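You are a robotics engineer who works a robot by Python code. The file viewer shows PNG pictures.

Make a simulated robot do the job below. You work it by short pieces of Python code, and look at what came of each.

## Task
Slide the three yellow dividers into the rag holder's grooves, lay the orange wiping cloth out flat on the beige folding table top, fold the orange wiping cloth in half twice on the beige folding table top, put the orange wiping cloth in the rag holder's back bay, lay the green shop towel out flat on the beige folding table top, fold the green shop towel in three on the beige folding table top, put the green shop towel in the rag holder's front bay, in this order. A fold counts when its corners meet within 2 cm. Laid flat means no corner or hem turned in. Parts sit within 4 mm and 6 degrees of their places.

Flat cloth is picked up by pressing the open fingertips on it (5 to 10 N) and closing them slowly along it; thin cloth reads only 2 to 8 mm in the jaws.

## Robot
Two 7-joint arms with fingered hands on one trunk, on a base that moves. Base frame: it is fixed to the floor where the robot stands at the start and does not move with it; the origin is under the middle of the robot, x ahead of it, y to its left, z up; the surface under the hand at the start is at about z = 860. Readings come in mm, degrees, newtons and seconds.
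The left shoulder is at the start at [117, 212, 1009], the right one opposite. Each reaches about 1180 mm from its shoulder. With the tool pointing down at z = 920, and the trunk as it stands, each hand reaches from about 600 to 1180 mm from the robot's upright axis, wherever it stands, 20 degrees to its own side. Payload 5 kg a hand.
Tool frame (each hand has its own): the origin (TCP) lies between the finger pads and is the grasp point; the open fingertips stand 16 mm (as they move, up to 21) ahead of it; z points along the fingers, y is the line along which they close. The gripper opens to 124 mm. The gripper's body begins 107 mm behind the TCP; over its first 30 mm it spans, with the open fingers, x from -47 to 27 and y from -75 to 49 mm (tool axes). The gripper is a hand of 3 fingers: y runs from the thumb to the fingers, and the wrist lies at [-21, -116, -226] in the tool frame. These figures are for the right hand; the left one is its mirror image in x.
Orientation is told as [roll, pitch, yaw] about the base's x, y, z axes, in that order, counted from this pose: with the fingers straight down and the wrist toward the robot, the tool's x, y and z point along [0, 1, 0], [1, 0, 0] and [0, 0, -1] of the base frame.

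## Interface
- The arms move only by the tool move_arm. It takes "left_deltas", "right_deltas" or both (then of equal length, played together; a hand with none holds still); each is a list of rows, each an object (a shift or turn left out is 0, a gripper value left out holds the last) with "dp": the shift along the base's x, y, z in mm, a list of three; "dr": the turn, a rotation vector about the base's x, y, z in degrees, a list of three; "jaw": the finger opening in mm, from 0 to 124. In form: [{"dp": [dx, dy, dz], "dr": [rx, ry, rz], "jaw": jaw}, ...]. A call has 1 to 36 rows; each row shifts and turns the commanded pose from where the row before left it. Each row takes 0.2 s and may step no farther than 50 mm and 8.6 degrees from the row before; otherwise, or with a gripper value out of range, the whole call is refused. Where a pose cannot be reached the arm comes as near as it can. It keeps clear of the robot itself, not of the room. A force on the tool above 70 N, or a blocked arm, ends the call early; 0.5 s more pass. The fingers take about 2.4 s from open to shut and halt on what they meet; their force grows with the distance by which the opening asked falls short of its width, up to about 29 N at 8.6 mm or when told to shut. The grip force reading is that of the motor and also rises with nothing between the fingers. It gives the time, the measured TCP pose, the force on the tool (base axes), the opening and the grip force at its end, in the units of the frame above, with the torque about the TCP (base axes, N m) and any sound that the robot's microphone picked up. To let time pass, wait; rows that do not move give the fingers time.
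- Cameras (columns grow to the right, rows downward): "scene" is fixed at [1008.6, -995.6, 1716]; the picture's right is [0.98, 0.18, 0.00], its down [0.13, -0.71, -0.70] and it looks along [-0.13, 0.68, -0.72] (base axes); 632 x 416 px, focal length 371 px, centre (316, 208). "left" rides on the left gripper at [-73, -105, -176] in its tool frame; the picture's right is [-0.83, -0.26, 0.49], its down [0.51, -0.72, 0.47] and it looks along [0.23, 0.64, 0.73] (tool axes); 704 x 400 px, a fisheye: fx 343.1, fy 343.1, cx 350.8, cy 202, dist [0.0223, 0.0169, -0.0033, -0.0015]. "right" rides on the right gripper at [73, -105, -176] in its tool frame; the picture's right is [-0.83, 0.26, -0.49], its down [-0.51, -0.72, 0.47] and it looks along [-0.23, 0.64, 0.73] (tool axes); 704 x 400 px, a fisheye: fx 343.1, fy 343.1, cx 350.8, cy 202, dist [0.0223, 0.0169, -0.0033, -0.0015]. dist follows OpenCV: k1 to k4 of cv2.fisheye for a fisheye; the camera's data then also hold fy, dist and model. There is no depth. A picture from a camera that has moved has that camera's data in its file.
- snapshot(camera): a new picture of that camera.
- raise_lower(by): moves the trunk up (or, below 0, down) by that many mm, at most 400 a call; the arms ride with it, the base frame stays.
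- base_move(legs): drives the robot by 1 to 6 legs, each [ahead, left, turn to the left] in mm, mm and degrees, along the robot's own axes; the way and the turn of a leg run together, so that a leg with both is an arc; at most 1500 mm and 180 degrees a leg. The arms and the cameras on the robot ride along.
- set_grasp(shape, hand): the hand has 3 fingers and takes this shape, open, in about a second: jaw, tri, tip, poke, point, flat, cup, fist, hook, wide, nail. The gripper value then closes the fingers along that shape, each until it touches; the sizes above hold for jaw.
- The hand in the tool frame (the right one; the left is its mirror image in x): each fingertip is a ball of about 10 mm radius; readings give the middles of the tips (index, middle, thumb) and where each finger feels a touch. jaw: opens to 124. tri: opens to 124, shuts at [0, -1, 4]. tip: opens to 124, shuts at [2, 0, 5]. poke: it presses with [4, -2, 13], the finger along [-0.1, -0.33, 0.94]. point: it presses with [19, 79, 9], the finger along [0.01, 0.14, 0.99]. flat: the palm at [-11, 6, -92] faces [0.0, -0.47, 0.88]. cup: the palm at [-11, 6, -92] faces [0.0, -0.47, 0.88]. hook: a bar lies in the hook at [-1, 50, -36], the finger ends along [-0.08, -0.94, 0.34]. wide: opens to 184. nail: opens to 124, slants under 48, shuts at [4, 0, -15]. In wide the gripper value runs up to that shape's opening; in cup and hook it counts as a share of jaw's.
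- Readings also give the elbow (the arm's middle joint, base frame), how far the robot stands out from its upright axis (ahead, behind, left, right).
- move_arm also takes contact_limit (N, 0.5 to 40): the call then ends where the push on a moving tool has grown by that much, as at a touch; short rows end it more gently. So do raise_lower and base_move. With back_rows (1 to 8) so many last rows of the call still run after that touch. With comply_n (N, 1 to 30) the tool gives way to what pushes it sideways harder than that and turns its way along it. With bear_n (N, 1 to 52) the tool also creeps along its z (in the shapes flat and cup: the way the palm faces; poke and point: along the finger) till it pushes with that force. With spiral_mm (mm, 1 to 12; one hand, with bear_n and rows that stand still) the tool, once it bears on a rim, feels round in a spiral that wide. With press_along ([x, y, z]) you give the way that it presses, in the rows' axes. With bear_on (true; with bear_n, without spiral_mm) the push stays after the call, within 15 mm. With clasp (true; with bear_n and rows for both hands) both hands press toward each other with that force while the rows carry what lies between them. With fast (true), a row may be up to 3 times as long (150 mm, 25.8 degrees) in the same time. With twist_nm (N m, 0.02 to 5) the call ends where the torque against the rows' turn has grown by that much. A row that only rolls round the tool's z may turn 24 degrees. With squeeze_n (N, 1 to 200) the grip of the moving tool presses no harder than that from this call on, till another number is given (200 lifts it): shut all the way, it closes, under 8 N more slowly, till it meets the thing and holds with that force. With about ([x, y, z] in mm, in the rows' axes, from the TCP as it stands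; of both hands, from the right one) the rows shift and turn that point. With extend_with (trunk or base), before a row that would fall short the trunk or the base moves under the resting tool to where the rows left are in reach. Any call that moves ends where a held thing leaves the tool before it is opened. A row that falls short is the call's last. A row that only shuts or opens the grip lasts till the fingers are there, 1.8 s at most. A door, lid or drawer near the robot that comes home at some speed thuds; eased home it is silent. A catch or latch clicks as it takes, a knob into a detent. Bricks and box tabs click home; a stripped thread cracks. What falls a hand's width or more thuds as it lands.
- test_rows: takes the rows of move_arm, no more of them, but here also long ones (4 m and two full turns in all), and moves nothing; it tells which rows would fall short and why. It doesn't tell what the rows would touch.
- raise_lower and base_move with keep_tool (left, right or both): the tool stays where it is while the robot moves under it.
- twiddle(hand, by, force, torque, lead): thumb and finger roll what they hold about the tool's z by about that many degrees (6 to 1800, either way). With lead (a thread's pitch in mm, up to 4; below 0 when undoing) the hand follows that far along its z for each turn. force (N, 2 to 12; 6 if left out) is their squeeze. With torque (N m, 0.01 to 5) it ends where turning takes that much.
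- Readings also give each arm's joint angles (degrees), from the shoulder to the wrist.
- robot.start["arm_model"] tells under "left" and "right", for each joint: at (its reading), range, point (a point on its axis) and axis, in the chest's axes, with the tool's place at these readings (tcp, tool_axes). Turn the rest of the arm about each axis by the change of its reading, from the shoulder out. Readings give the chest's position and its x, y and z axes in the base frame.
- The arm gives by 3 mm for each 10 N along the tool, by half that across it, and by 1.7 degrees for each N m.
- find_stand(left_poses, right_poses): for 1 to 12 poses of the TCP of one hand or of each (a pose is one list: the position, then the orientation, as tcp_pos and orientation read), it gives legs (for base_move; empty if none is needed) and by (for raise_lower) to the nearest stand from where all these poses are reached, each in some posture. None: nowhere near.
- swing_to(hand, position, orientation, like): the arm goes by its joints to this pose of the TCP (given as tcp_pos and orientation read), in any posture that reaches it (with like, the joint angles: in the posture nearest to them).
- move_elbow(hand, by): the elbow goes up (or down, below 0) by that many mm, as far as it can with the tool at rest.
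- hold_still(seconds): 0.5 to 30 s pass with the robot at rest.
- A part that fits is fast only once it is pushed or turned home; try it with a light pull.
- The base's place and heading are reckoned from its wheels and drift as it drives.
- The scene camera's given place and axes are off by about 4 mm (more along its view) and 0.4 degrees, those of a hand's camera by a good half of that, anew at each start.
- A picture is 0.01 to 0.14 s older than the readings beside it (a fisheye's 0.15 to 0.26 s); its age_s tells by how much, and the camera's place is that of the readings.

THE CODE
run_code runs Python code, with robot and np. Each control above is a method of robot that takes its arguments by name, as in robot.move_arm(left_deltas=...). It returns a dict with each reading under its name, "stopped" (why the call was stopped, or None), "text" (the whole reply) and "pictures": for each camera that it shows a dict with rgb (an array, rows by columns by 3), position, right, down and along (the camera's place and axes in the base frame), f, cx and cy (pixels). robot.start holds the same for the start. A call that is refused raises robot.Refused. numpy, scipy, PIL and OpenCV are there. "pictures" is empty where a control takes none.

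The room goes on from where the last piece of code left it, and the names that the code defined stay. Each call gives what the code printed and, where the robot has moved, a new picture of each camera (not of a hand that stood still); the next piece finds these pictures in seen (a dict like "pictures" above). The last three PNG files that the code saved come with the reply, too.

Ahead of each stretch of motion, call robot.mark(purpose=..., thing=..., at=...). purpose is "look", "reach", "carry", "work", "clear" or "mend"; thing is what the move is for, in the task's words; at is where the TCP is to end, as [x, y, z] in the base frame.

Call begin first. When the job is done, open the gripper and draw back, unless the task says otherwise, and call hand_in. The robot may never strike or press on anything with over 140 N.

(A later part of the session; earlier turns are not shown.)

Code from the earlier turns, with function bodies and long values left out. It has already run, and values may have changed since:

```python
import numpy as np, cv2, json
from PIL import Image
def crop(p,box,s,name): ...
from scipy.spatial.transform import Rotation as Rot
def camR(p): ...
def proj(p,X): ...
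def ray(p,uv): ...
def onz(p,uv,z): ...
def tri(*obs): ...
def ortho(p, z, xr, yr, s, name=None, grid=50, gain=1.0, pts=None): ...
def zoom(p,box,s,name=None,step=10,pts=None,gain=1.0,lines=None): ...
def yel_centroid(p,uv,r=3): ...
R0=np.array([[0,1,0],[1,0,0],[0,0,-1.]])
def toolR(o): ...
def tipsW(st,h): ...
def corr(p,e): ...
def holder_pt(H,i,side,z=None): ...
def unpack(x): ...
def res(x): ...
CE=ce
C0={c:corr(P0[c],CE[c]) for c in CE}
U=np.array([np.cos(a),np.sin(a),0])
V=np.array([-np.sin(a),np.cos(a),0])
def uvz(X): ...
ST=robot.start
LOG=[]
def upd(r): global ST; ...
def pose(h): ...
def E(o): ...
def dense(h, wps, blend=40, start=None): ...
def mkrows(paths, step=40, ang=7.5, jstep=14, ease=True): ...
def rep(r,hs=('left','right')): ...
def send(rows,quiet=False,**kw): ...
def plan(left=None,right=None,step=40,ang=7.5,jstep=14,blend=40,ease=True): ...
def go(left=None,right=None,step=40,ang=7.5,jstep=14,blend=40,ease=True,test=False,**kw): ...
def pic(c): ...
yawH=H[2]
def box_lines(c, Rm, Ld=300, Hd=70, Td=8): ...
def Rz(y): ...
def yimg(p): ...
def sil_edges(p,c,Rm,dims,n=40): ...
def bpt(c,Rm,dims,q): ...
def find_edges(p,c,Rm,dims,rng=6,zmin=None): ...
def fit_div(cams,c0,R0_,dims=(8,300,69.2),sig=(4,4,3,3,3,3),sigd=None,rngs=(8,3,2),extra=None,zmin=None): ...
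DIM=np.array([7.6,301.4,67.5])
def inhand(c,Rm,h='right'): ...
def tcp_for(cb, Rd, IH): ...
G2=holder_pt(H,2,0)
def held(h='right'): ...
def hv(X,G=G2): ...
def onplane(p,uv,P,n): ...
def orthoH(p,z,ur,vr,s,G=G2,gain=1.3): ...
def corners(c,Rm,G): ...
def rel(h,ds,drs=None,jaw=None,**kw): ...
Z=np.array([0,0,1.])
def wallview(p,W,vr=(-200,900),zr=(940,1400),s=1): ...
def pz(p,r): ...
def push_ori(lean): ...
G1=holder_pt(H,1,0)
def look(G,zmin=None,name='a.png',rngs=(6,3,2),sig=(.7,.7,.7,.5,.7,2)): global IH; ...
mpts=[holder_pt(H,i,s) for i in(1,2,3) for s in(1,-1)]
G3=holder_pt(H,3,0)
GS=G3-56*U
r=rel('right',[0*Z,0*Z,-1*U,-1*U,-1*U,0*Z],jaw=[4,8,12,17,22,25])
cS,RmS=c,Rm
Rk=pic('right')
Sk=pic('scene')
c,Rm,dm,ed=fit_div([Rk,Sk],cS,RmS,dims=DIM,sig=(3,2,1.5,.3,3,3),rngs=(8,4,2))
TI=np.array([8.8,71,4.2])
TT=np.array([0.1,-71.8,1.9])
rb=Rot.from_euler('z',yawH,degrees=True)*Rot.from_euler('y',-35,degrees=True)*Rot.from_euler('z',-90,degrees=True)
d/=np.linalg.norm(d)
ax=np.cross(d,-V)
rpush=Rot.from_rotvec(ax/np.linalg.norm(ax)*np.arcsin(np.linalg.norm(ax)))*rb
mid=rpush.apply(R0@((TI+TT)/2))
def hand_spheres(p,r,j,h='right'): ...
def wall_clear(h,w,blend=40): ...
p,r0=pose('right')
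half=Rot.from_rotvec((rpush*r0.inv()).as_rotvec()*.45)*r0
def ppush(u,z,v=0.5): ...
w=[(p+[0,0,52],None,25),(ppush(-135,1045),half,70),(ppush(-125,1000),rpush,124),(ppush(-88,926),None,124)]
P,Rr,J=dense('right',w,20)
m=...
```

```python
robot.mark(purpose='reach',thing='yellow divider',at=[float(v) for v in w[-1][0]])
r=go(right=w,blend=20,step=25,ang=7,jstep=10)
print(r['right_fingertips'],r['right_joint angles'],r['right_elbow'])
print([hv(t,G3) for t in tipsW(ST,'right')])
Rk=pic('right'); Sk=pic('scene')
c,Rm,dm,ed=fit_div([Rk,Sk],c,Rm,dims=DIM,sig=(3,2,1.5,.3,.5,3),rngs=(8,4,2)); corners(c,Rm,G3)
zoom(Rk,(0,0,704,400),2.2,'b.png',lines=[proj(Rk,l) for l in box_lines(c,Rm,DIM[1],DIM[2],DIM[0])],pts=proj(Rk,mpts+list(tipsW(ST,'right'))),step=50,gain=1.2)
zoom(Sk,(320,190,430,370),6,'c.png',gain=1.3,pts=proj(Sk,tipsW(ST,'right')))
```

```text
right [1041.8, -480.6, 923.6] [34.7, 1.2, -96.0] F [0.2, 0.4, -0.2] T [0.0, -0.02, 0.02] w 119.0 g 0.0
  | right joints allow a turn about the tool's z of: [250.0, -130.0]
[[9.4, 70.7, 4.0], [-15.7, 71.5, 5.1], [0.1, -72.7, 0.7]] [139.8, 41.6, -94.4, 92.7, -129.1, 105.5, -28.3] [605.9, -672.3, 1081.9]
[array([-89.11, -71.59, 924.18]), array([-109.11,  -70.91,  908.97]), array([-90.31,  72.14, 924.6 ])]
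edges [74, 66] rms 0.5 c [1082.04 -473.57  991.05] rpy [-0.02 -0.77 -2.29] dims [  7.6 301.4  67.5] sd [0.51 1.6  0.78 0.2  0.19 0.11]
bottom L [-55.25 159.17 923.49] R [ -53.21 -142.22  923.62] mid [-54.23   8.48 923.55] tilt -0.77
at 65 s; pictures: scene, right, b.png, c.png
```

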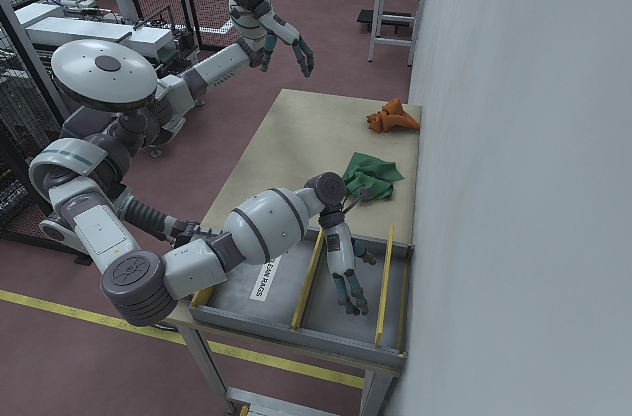

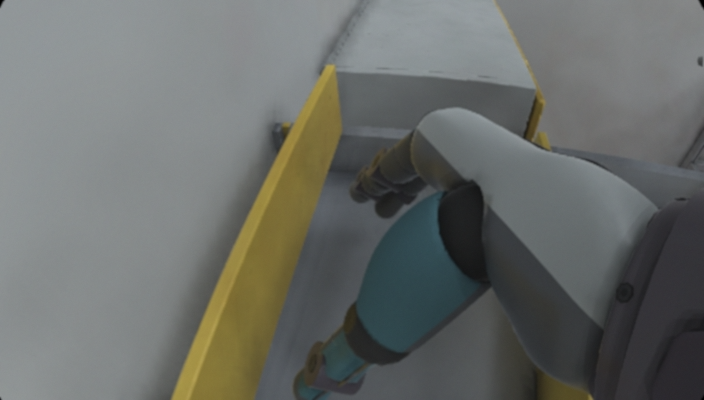

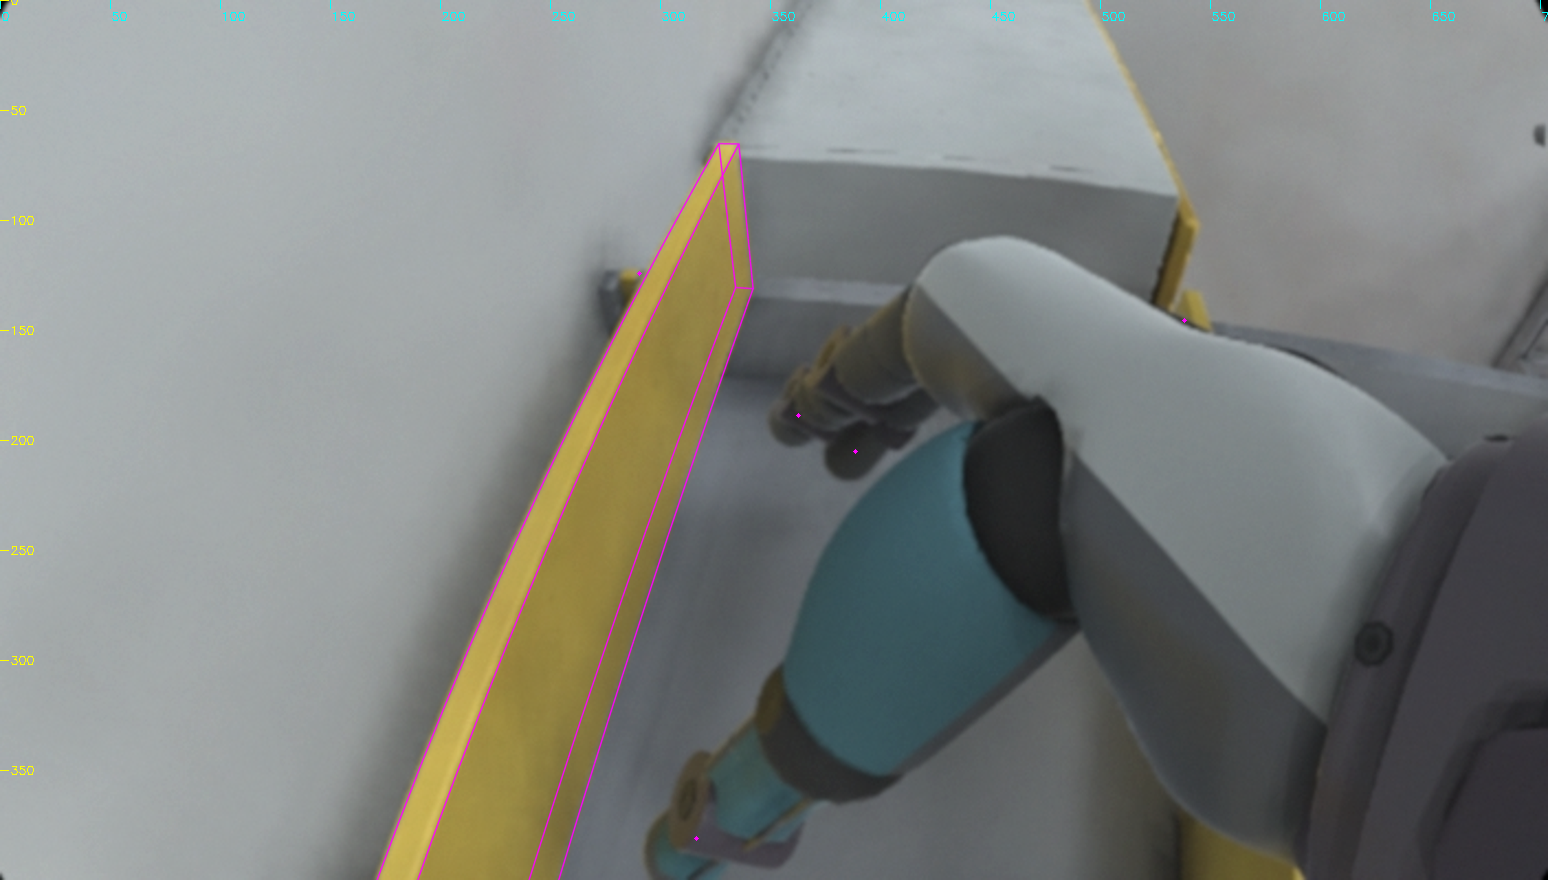

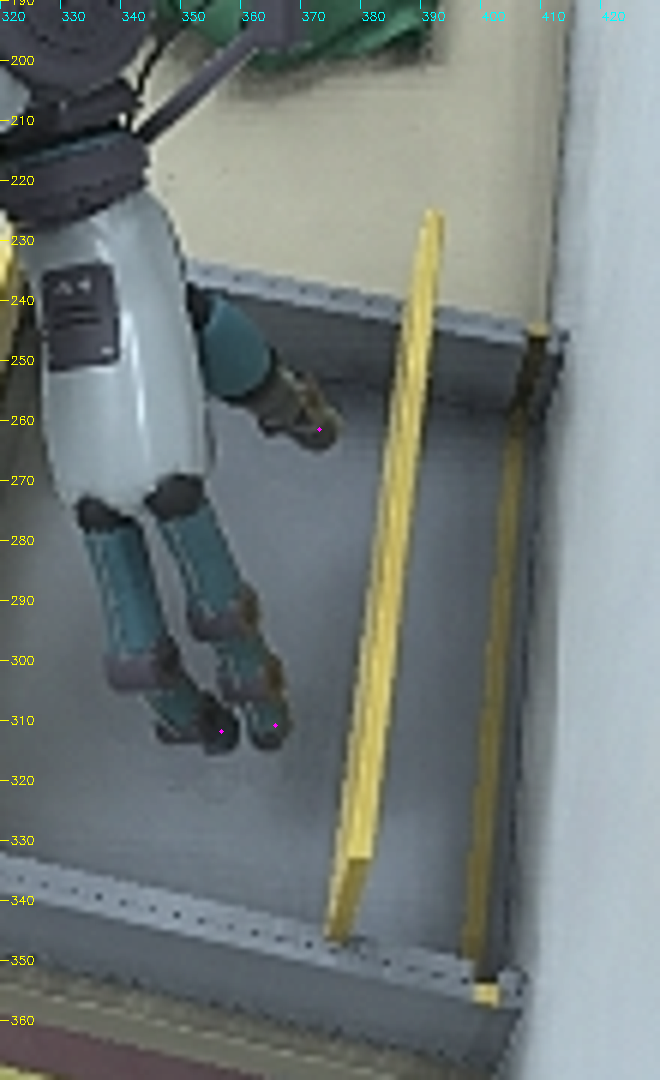

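```python
robot.mark(purpose='work',thing='yellow divider',at=[1118,-484,921])
S_before=Sk
r=rel('right',[5*U,7*U,6*U,4*U,3*U]+[4*U-0.2*Z]*7+[3*U-0.1*Z,2*U,1*U])
print(r['right_fingertips'],r.get('right_touch'),[hv(t,G3) for t in tipsW(ST,'right')])
Rk=pic('right'); Sk=pic('scene')
c0=G3-22*U+0.3*V+67.5*Z
c,Rm,dm,ed=fit_div([Sk],c0,Rz(yawH),dims=DIM,sig=(3,.5,.3,.1,3,3),rngs=(8,4,2)); corners(c,Rm,G3)
c,Rm,dm,ed=fit_div([Rk],c0,Rz(yawH),dims=DIM,sig=(5,1,1.5,.3,2,3),rngs=(12,6,3,2)); corners(c,Rm,G3)
zoom(Rk,(150,30,450,400),3.6,'b.png',lines=[proj(Rk,l) for l in box_lines(c,Rm,DIM[1],DIM[2],DIM[0])],pts=proj(Rk,mpts+list(tipsW(ST,'right'))),step=50,gain=1.2)
zoom(Sk,(340,215,430,370),8,'c.png',gain=1.3)
```

```text
right [1102.3, -482.4, 923.9] [34.7, 1.2, -95.9] F [-0.1, -0.5, 1.1] T [0.02, 0.01, -0.01] w 119.2 g 0.2
  | right joints allow a turn about the tool's z of: [230.0, -130.0]
[[8.6, 71.3, 3.8], [-15.7, 71.5, 5.1], [0.1, -72.7, 0.7]] None [array([-29.27, -71.1 , 924.18]), array([-48.47, -69.91, 909.27]), array([-29.92,  73.18, 924.9 ])]
edges [23] rms 0.33 c [1119.35 -483.52  985.87] rpy [-0.    0.23 -3.2 ] dims [  7.6 301.4  67.5] sd [1.26 0.5  0.3  0.1  1.4  0.4 ]
bottom L [-16.29 151.   918.37] R [ -19.04 -150.38  918.37] mid [-17.67   0.31 918.37] tilt 0.23
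edges [49] rms 0.29 c [1121.97 -483.63  986.58] rpy [ 0.02  0.05 -3.1 ] dims [  7.6 301.4  67.5] sd [0.41 0.96 0.86 0.27 0.23 0.13]
bottom L [-13.73 151.04 919.14] R [ -15.93 -150.35  919.02] mid [-14.83   0.34 919.08] tilt 0.05
at 68 s; pictures: scene, right, b.png, c.png
```

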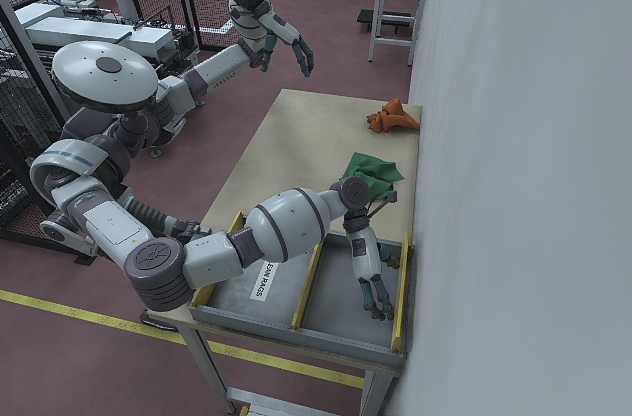

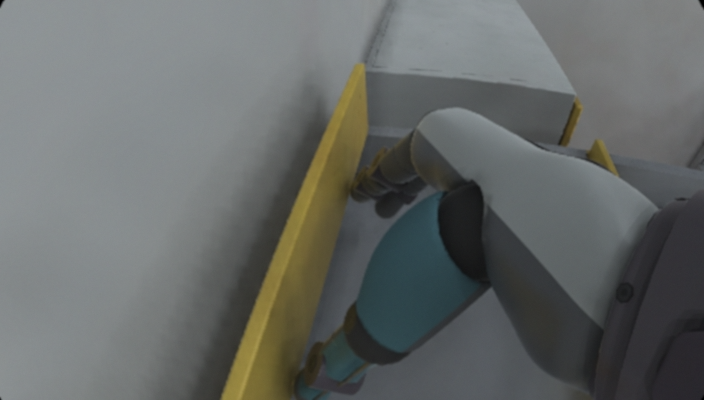

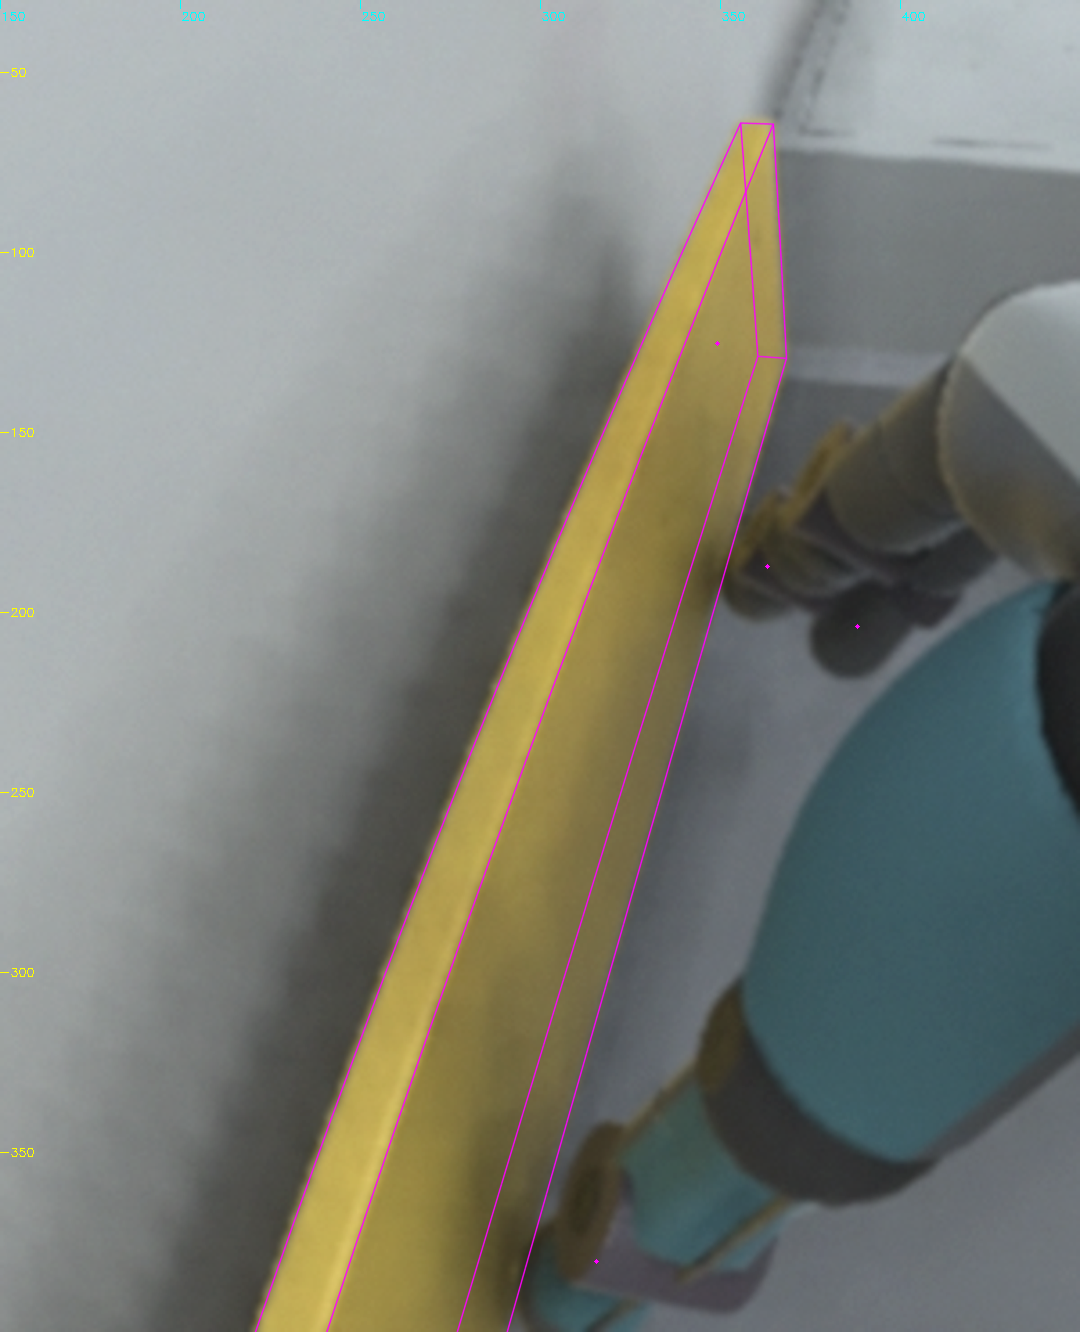

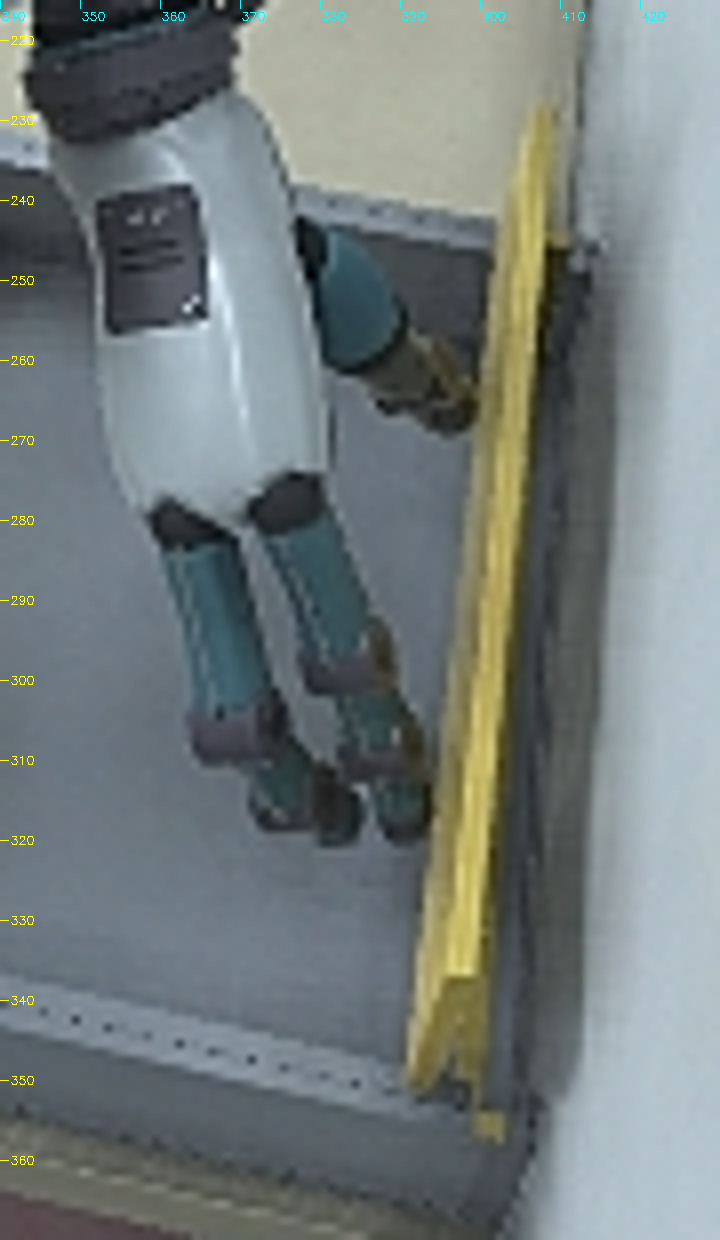

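```python
Rprev=corr(LOG[-2]['pictures']['right'],CE['right']); Rnow=corr(LOG[-1]['pictures']['right'],CE['right'])
Image.fromarray(np.hstack([orthoH(Rprev,918.4,(-85,-35),(-175,-125),14,G3,gain=1.7),orthoH(Rk,918.4,(-45,5),(-175,-125),14,G3,gain=1.7)])).save('a.png')
Image.fromarray(np.hstack([orthoH(Rprev,985.9,(-80,-30),(-175,-125),14,G3,gain=1.4),orthoH(Rk,985.9,(-40,10),(-175,-125),14,G3,gain=1.4)])).save('b.png')
Image.fromarray(np.vstack([np.hstack([orthoH(S_before,z,(-75,-35),vr,10,G3,gain=1.4) for z,vr in((985.9,(130,170)),(985.9,(-170,-130)),(918.4,(-170,-130)))]),np.hstack([orthoH(Sk,z,(-37,3),vr,10,G3,gain=1.4) for z,vr in((985.9,(130,170)),(985.9,(-170,-130)),(918.4,(-170,-130)))])])).save('c.png')
```

```text
Traceback (most recent call last):
  File "code44", line 2, in <module>
    Rprev=corr(LOG[-2]['pictures']['right'],CE['right']); Rnow=corr(LOG[-1]['pictures']['right'],CE['right'])
               ~~~~~~~~~~~~~~~~~~~^^^^^^^^^
KeyError: 'right'
at 68 s; pictures: none, as the robot has not moved
```

```python
PICS=[]
def pic(c):
    r=robot.snapshot(camera=c); p=corr(r['pictures'][c],CE[c]); p['cam']=c; PICS.append(p); return p
Image.fromarray(np.hstack([orthoH(Rk,918.4,(-45,5),(-175,-125),14,G3,gain=1.7),orthoH(Rk,985.9,(-40,10),(-175,-125),14,G3,gain=1.4)])).save('a.png')
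Image.fromarray(np.vstack([np.hstack([orthoH(S_before,z,(-75,-35),vr,10,G3,gain=1.4) for z,vr in((985.9,(130,170)),(985.9,(-170,-130)),(918.4,(-170,-130)))]),np.hstack([orthoH(Sk,z,(-37,3),vr,10,G3,gain=1.4) for z,vr in((985.9,(130,170)),(985.9,(-170,-130)),(918.4,(-170,-130)))])])).save('c.png')
```

```text
at 68 s; pictures: a.png, c.png
```

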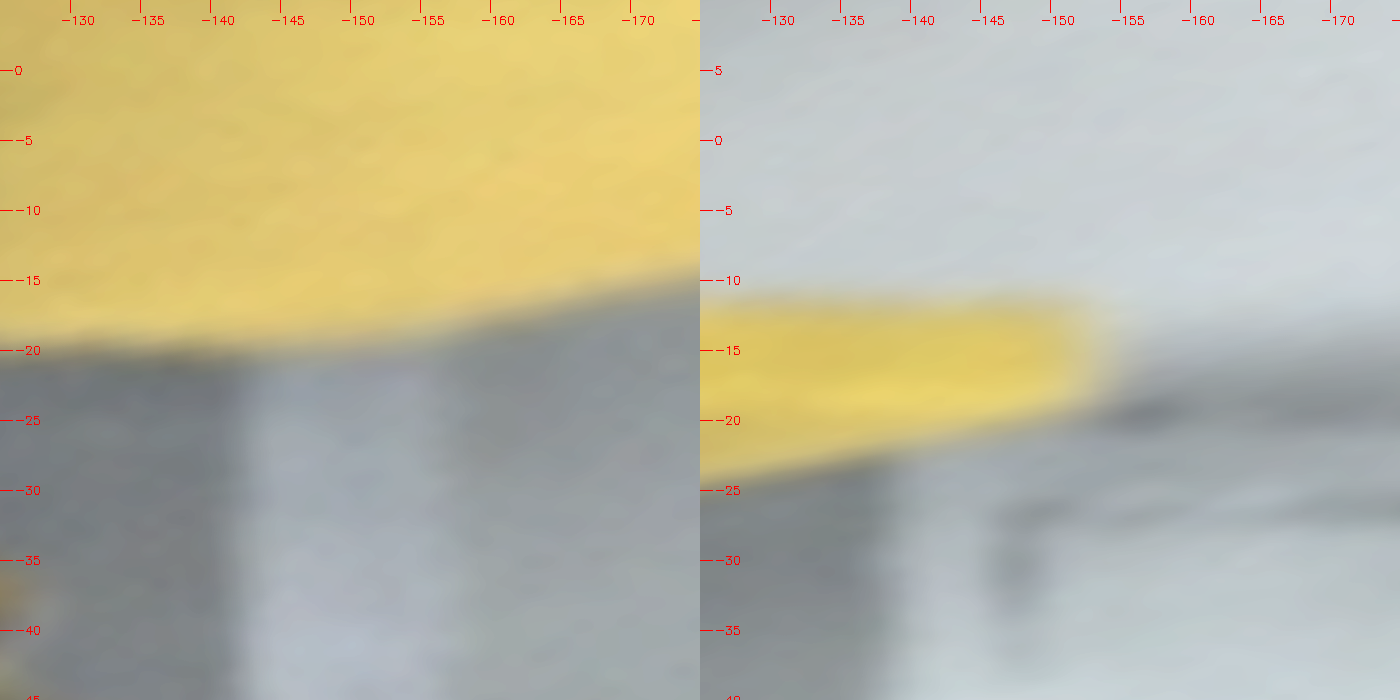

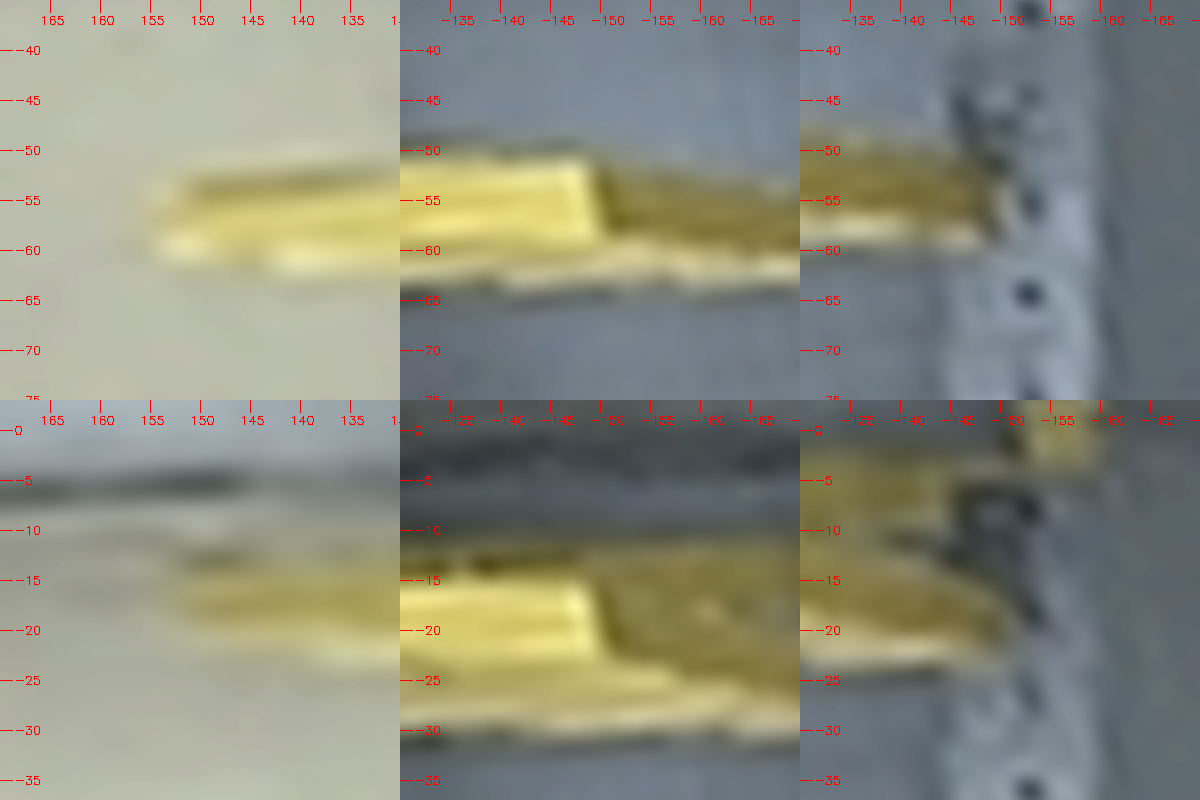

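```python
r=rel('right',[0.7*U,2*U-0.2*Z,6*U-0.4*Z,11.5*U-0.6*Z,0*U,0*U,-4*U,-6*U],drs=[[0,0,.3],[0,0,.15]]+[[0,0,0]]*6)
print(r['text'][-200:])
Rk=pic('right'); Sk=pic('scene')
zoom(Rk,(200,30,500,400),3.6,'b.png',step=50,gain=1.3)
zoom(Sk,(340,215,430,370),8,'c.png',gain=1.3)
```

```text
right [1113.2, -481.2, 922.8] [34.8, 1.1, -95.5] F [-0.1, 1.0, 0.1] T [0.0, -0.06, -0.03] w 119.2 g 0.1
  | right joints allow a turn about the tool's z of: [230.0, -130.0]
y, heading: [109.7, -173.9, -0.0]
stands out: [1026.0, 304.0, 706.0, 547.0]
chest position: [212.0, -172.1, 1024.7]
chest axes: [[0.7676, 0.0017, -0.641], [-0.0023, 1.0, 0.0], [0.641, 0.0015, 0.7676]]
at 70 s; pictures: scene, right, b.png, c.png
```

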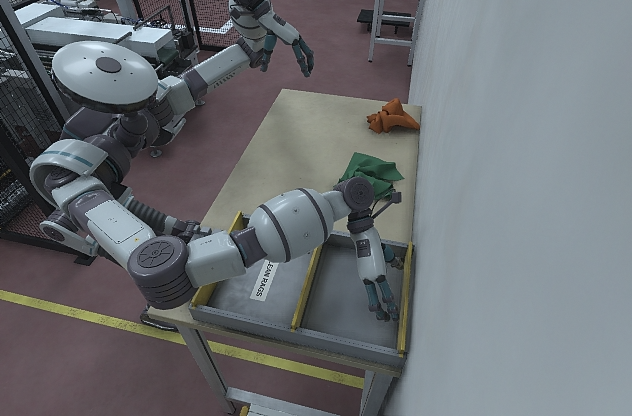

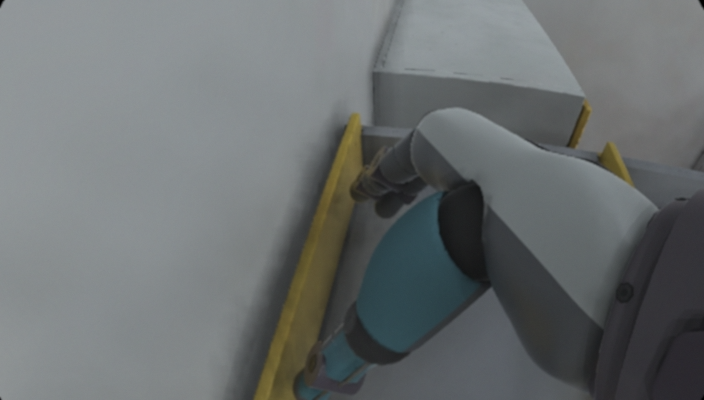

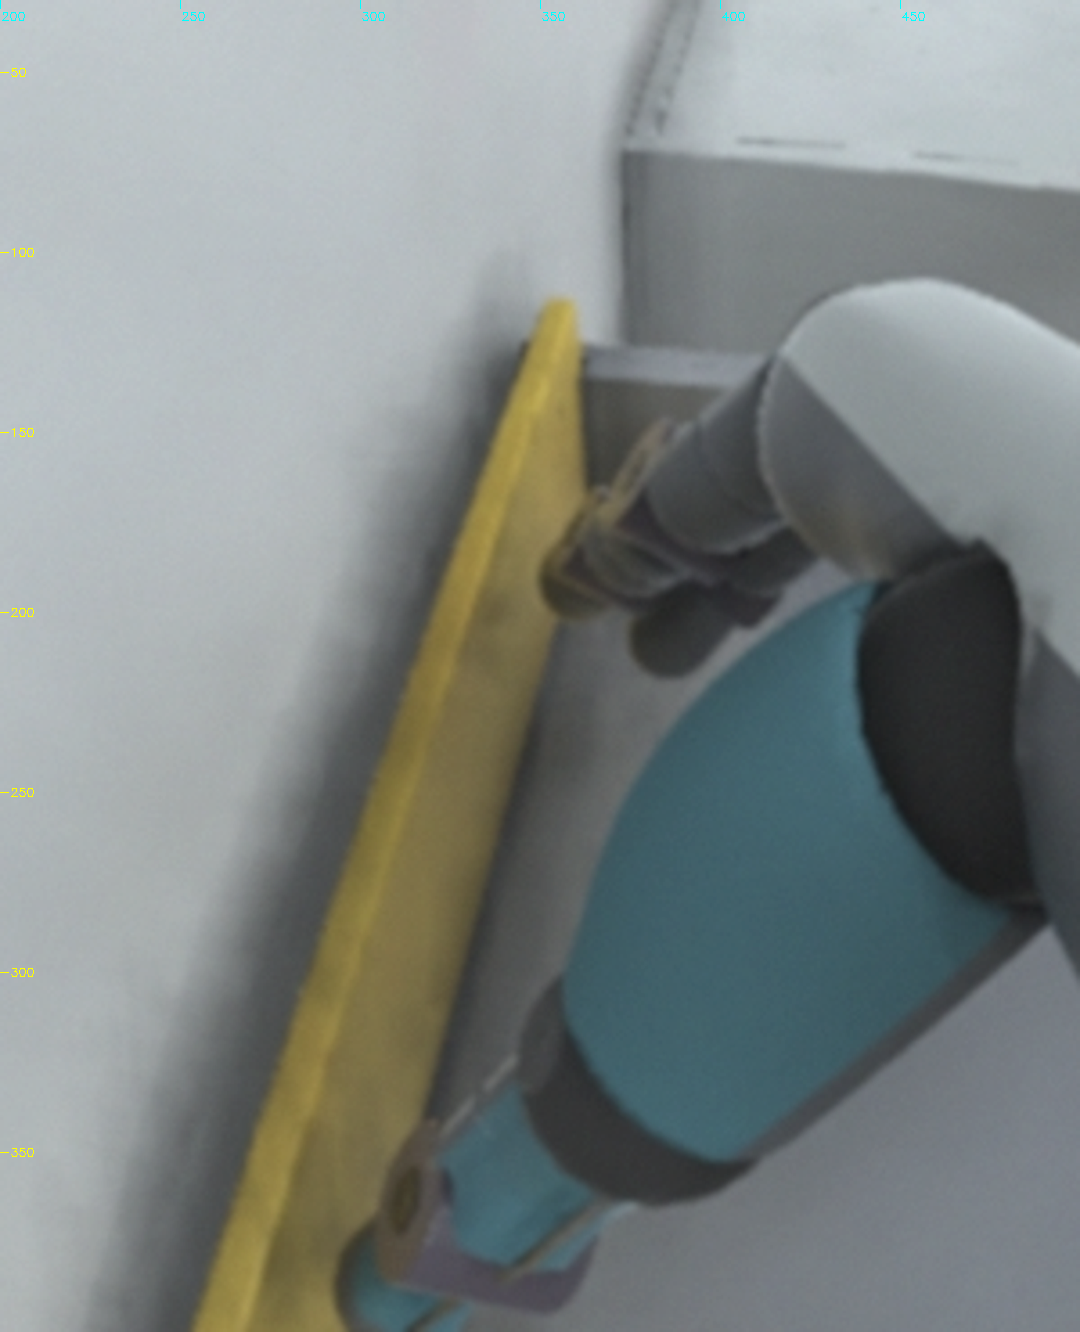

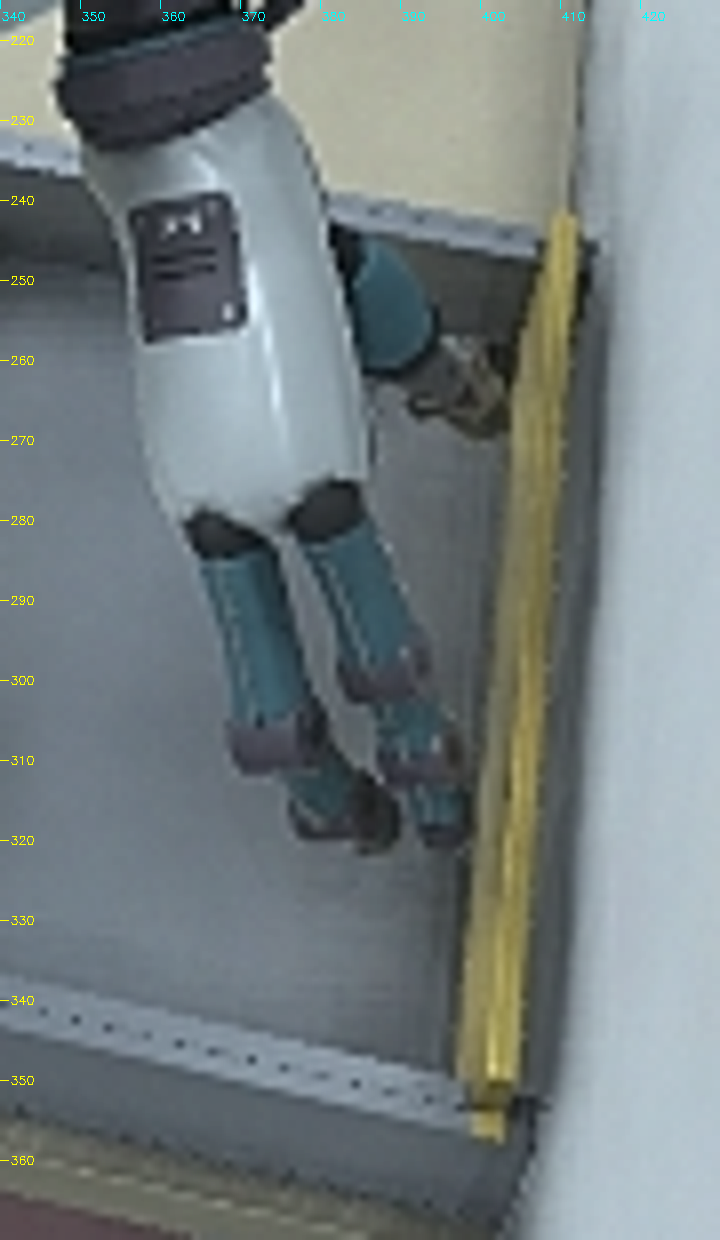

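```python
ls=[]
for G in (G1,G2,G3): ls+=box_lines(np.array([G[0],G[1],936.3]),Rz(yawH),DIM[1],0.01,DIM[0])
a=np.hstack([zoom(Sk,b,14,lines=[proj(Sk,l) for l in ls],gain=1.3) for b in [(395,232,425,262),(388,335,418,365),(280,310,310,340)]])
Image.fromarray(a).save('a.png')
c,Rm,dm,ed=fit_div([Rk],np.array([G3[0],G3[1],936.3])+3*U,Rz(yawH),dims=DIM,sig=(2,1,4,2,1,.3),rngs=(5,3,2)); corners(c,Rm,G3)
Lk=pic('left')
Image.fromarray(np.hstack([zoom(Sk,(360,92,425,140),11,gain=1.4)[:520],zoom(C0['left'],(290,95,390,175),6.5,gain=1.4)[:520]])).save('b.png')
```

```text
edges [39] rms 0.19 c [1139.46 -484.77  935.41] rpy [-0.32 -0.13 -2.63] dims [  7.6 301.4  67.5] sd [0.68 0.98 1.79 0.65 0.78 0.24]
bottom L [  2.78 150.32 867.07] R [   3.02 -151.08  868.75] mid [  2.9   -0.38 867.91] tilt -0.13
at 70 s; pictures: a.png, b.png
```

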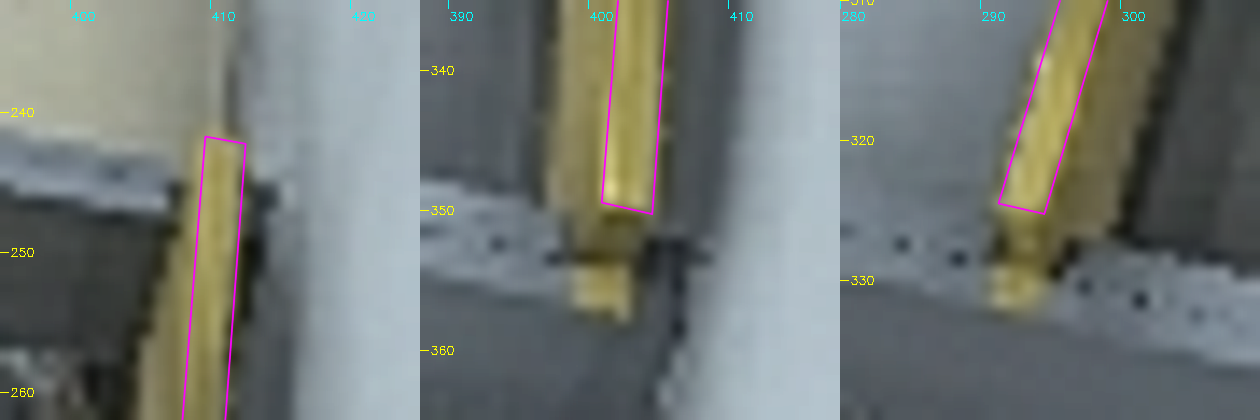

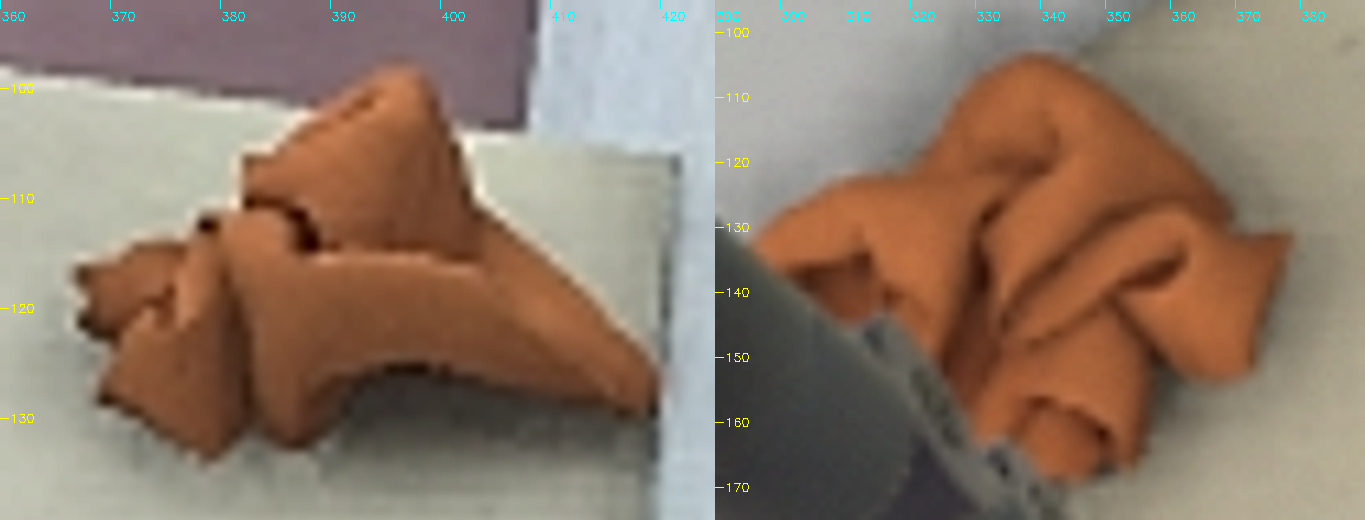

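```python
p,r0=pose('right')
w=[(p-35*U+[0,0,70],None,110),([960,-260,1040],[0,0,0],80)]
print(wall_clear('right',w))
robot.mark(purpose='clear',thing='yellow divider',at=[960,-260,1040])
r=go(right=w,blend=40)
robot.mark(purpose='reach',thing='orange wiping cloth',at=[830,120,1040])
r=upd(robot.base_move(legs=[[-130,380,0]])); rep(r); print(r['robot x, y, heading'],r['chest position'])
Rk=pic('right'); Sk=pic('scene'); Lk=pic('left')
zoom(Rk,(60,20,300,200),6,'a.png',gain=1.3,step=20)
zoom(Lk,(300,20,540,200),6,'b.png',gain=1.3,step=20)
```

```text
(np.float64(24.8), np.float64(898.2))
right [959.5, -260.0, 1039.3] [-0.1, 0.2, -0.3] F [0.3, 0.4, 0.4] T [0.01, 0.01, -0.02] w 82.0 g 0.0
  | right joints allow a turn about the tool's z of: [120.0, -40.0]
left [560.9, 495.2, 1159.7] [0.0, 0.0, 0.1] F [-0.4, -0.9, -0.1] T [0.02, 0.04, -0.02] w 123.4 g 0.1
right [820.9, 118.2, 1038.5] [0.1, 0.0, -0.2] F [0.0, -0.7, 0.2] T [0.03, 0.0, -0.02] w 82.0 g 0.0
[-30.4, 204.1, 0.2] [71.3, 203.5, 1025.5]
at 78 s; pictures: scene, right, left, a.png, b.png
```

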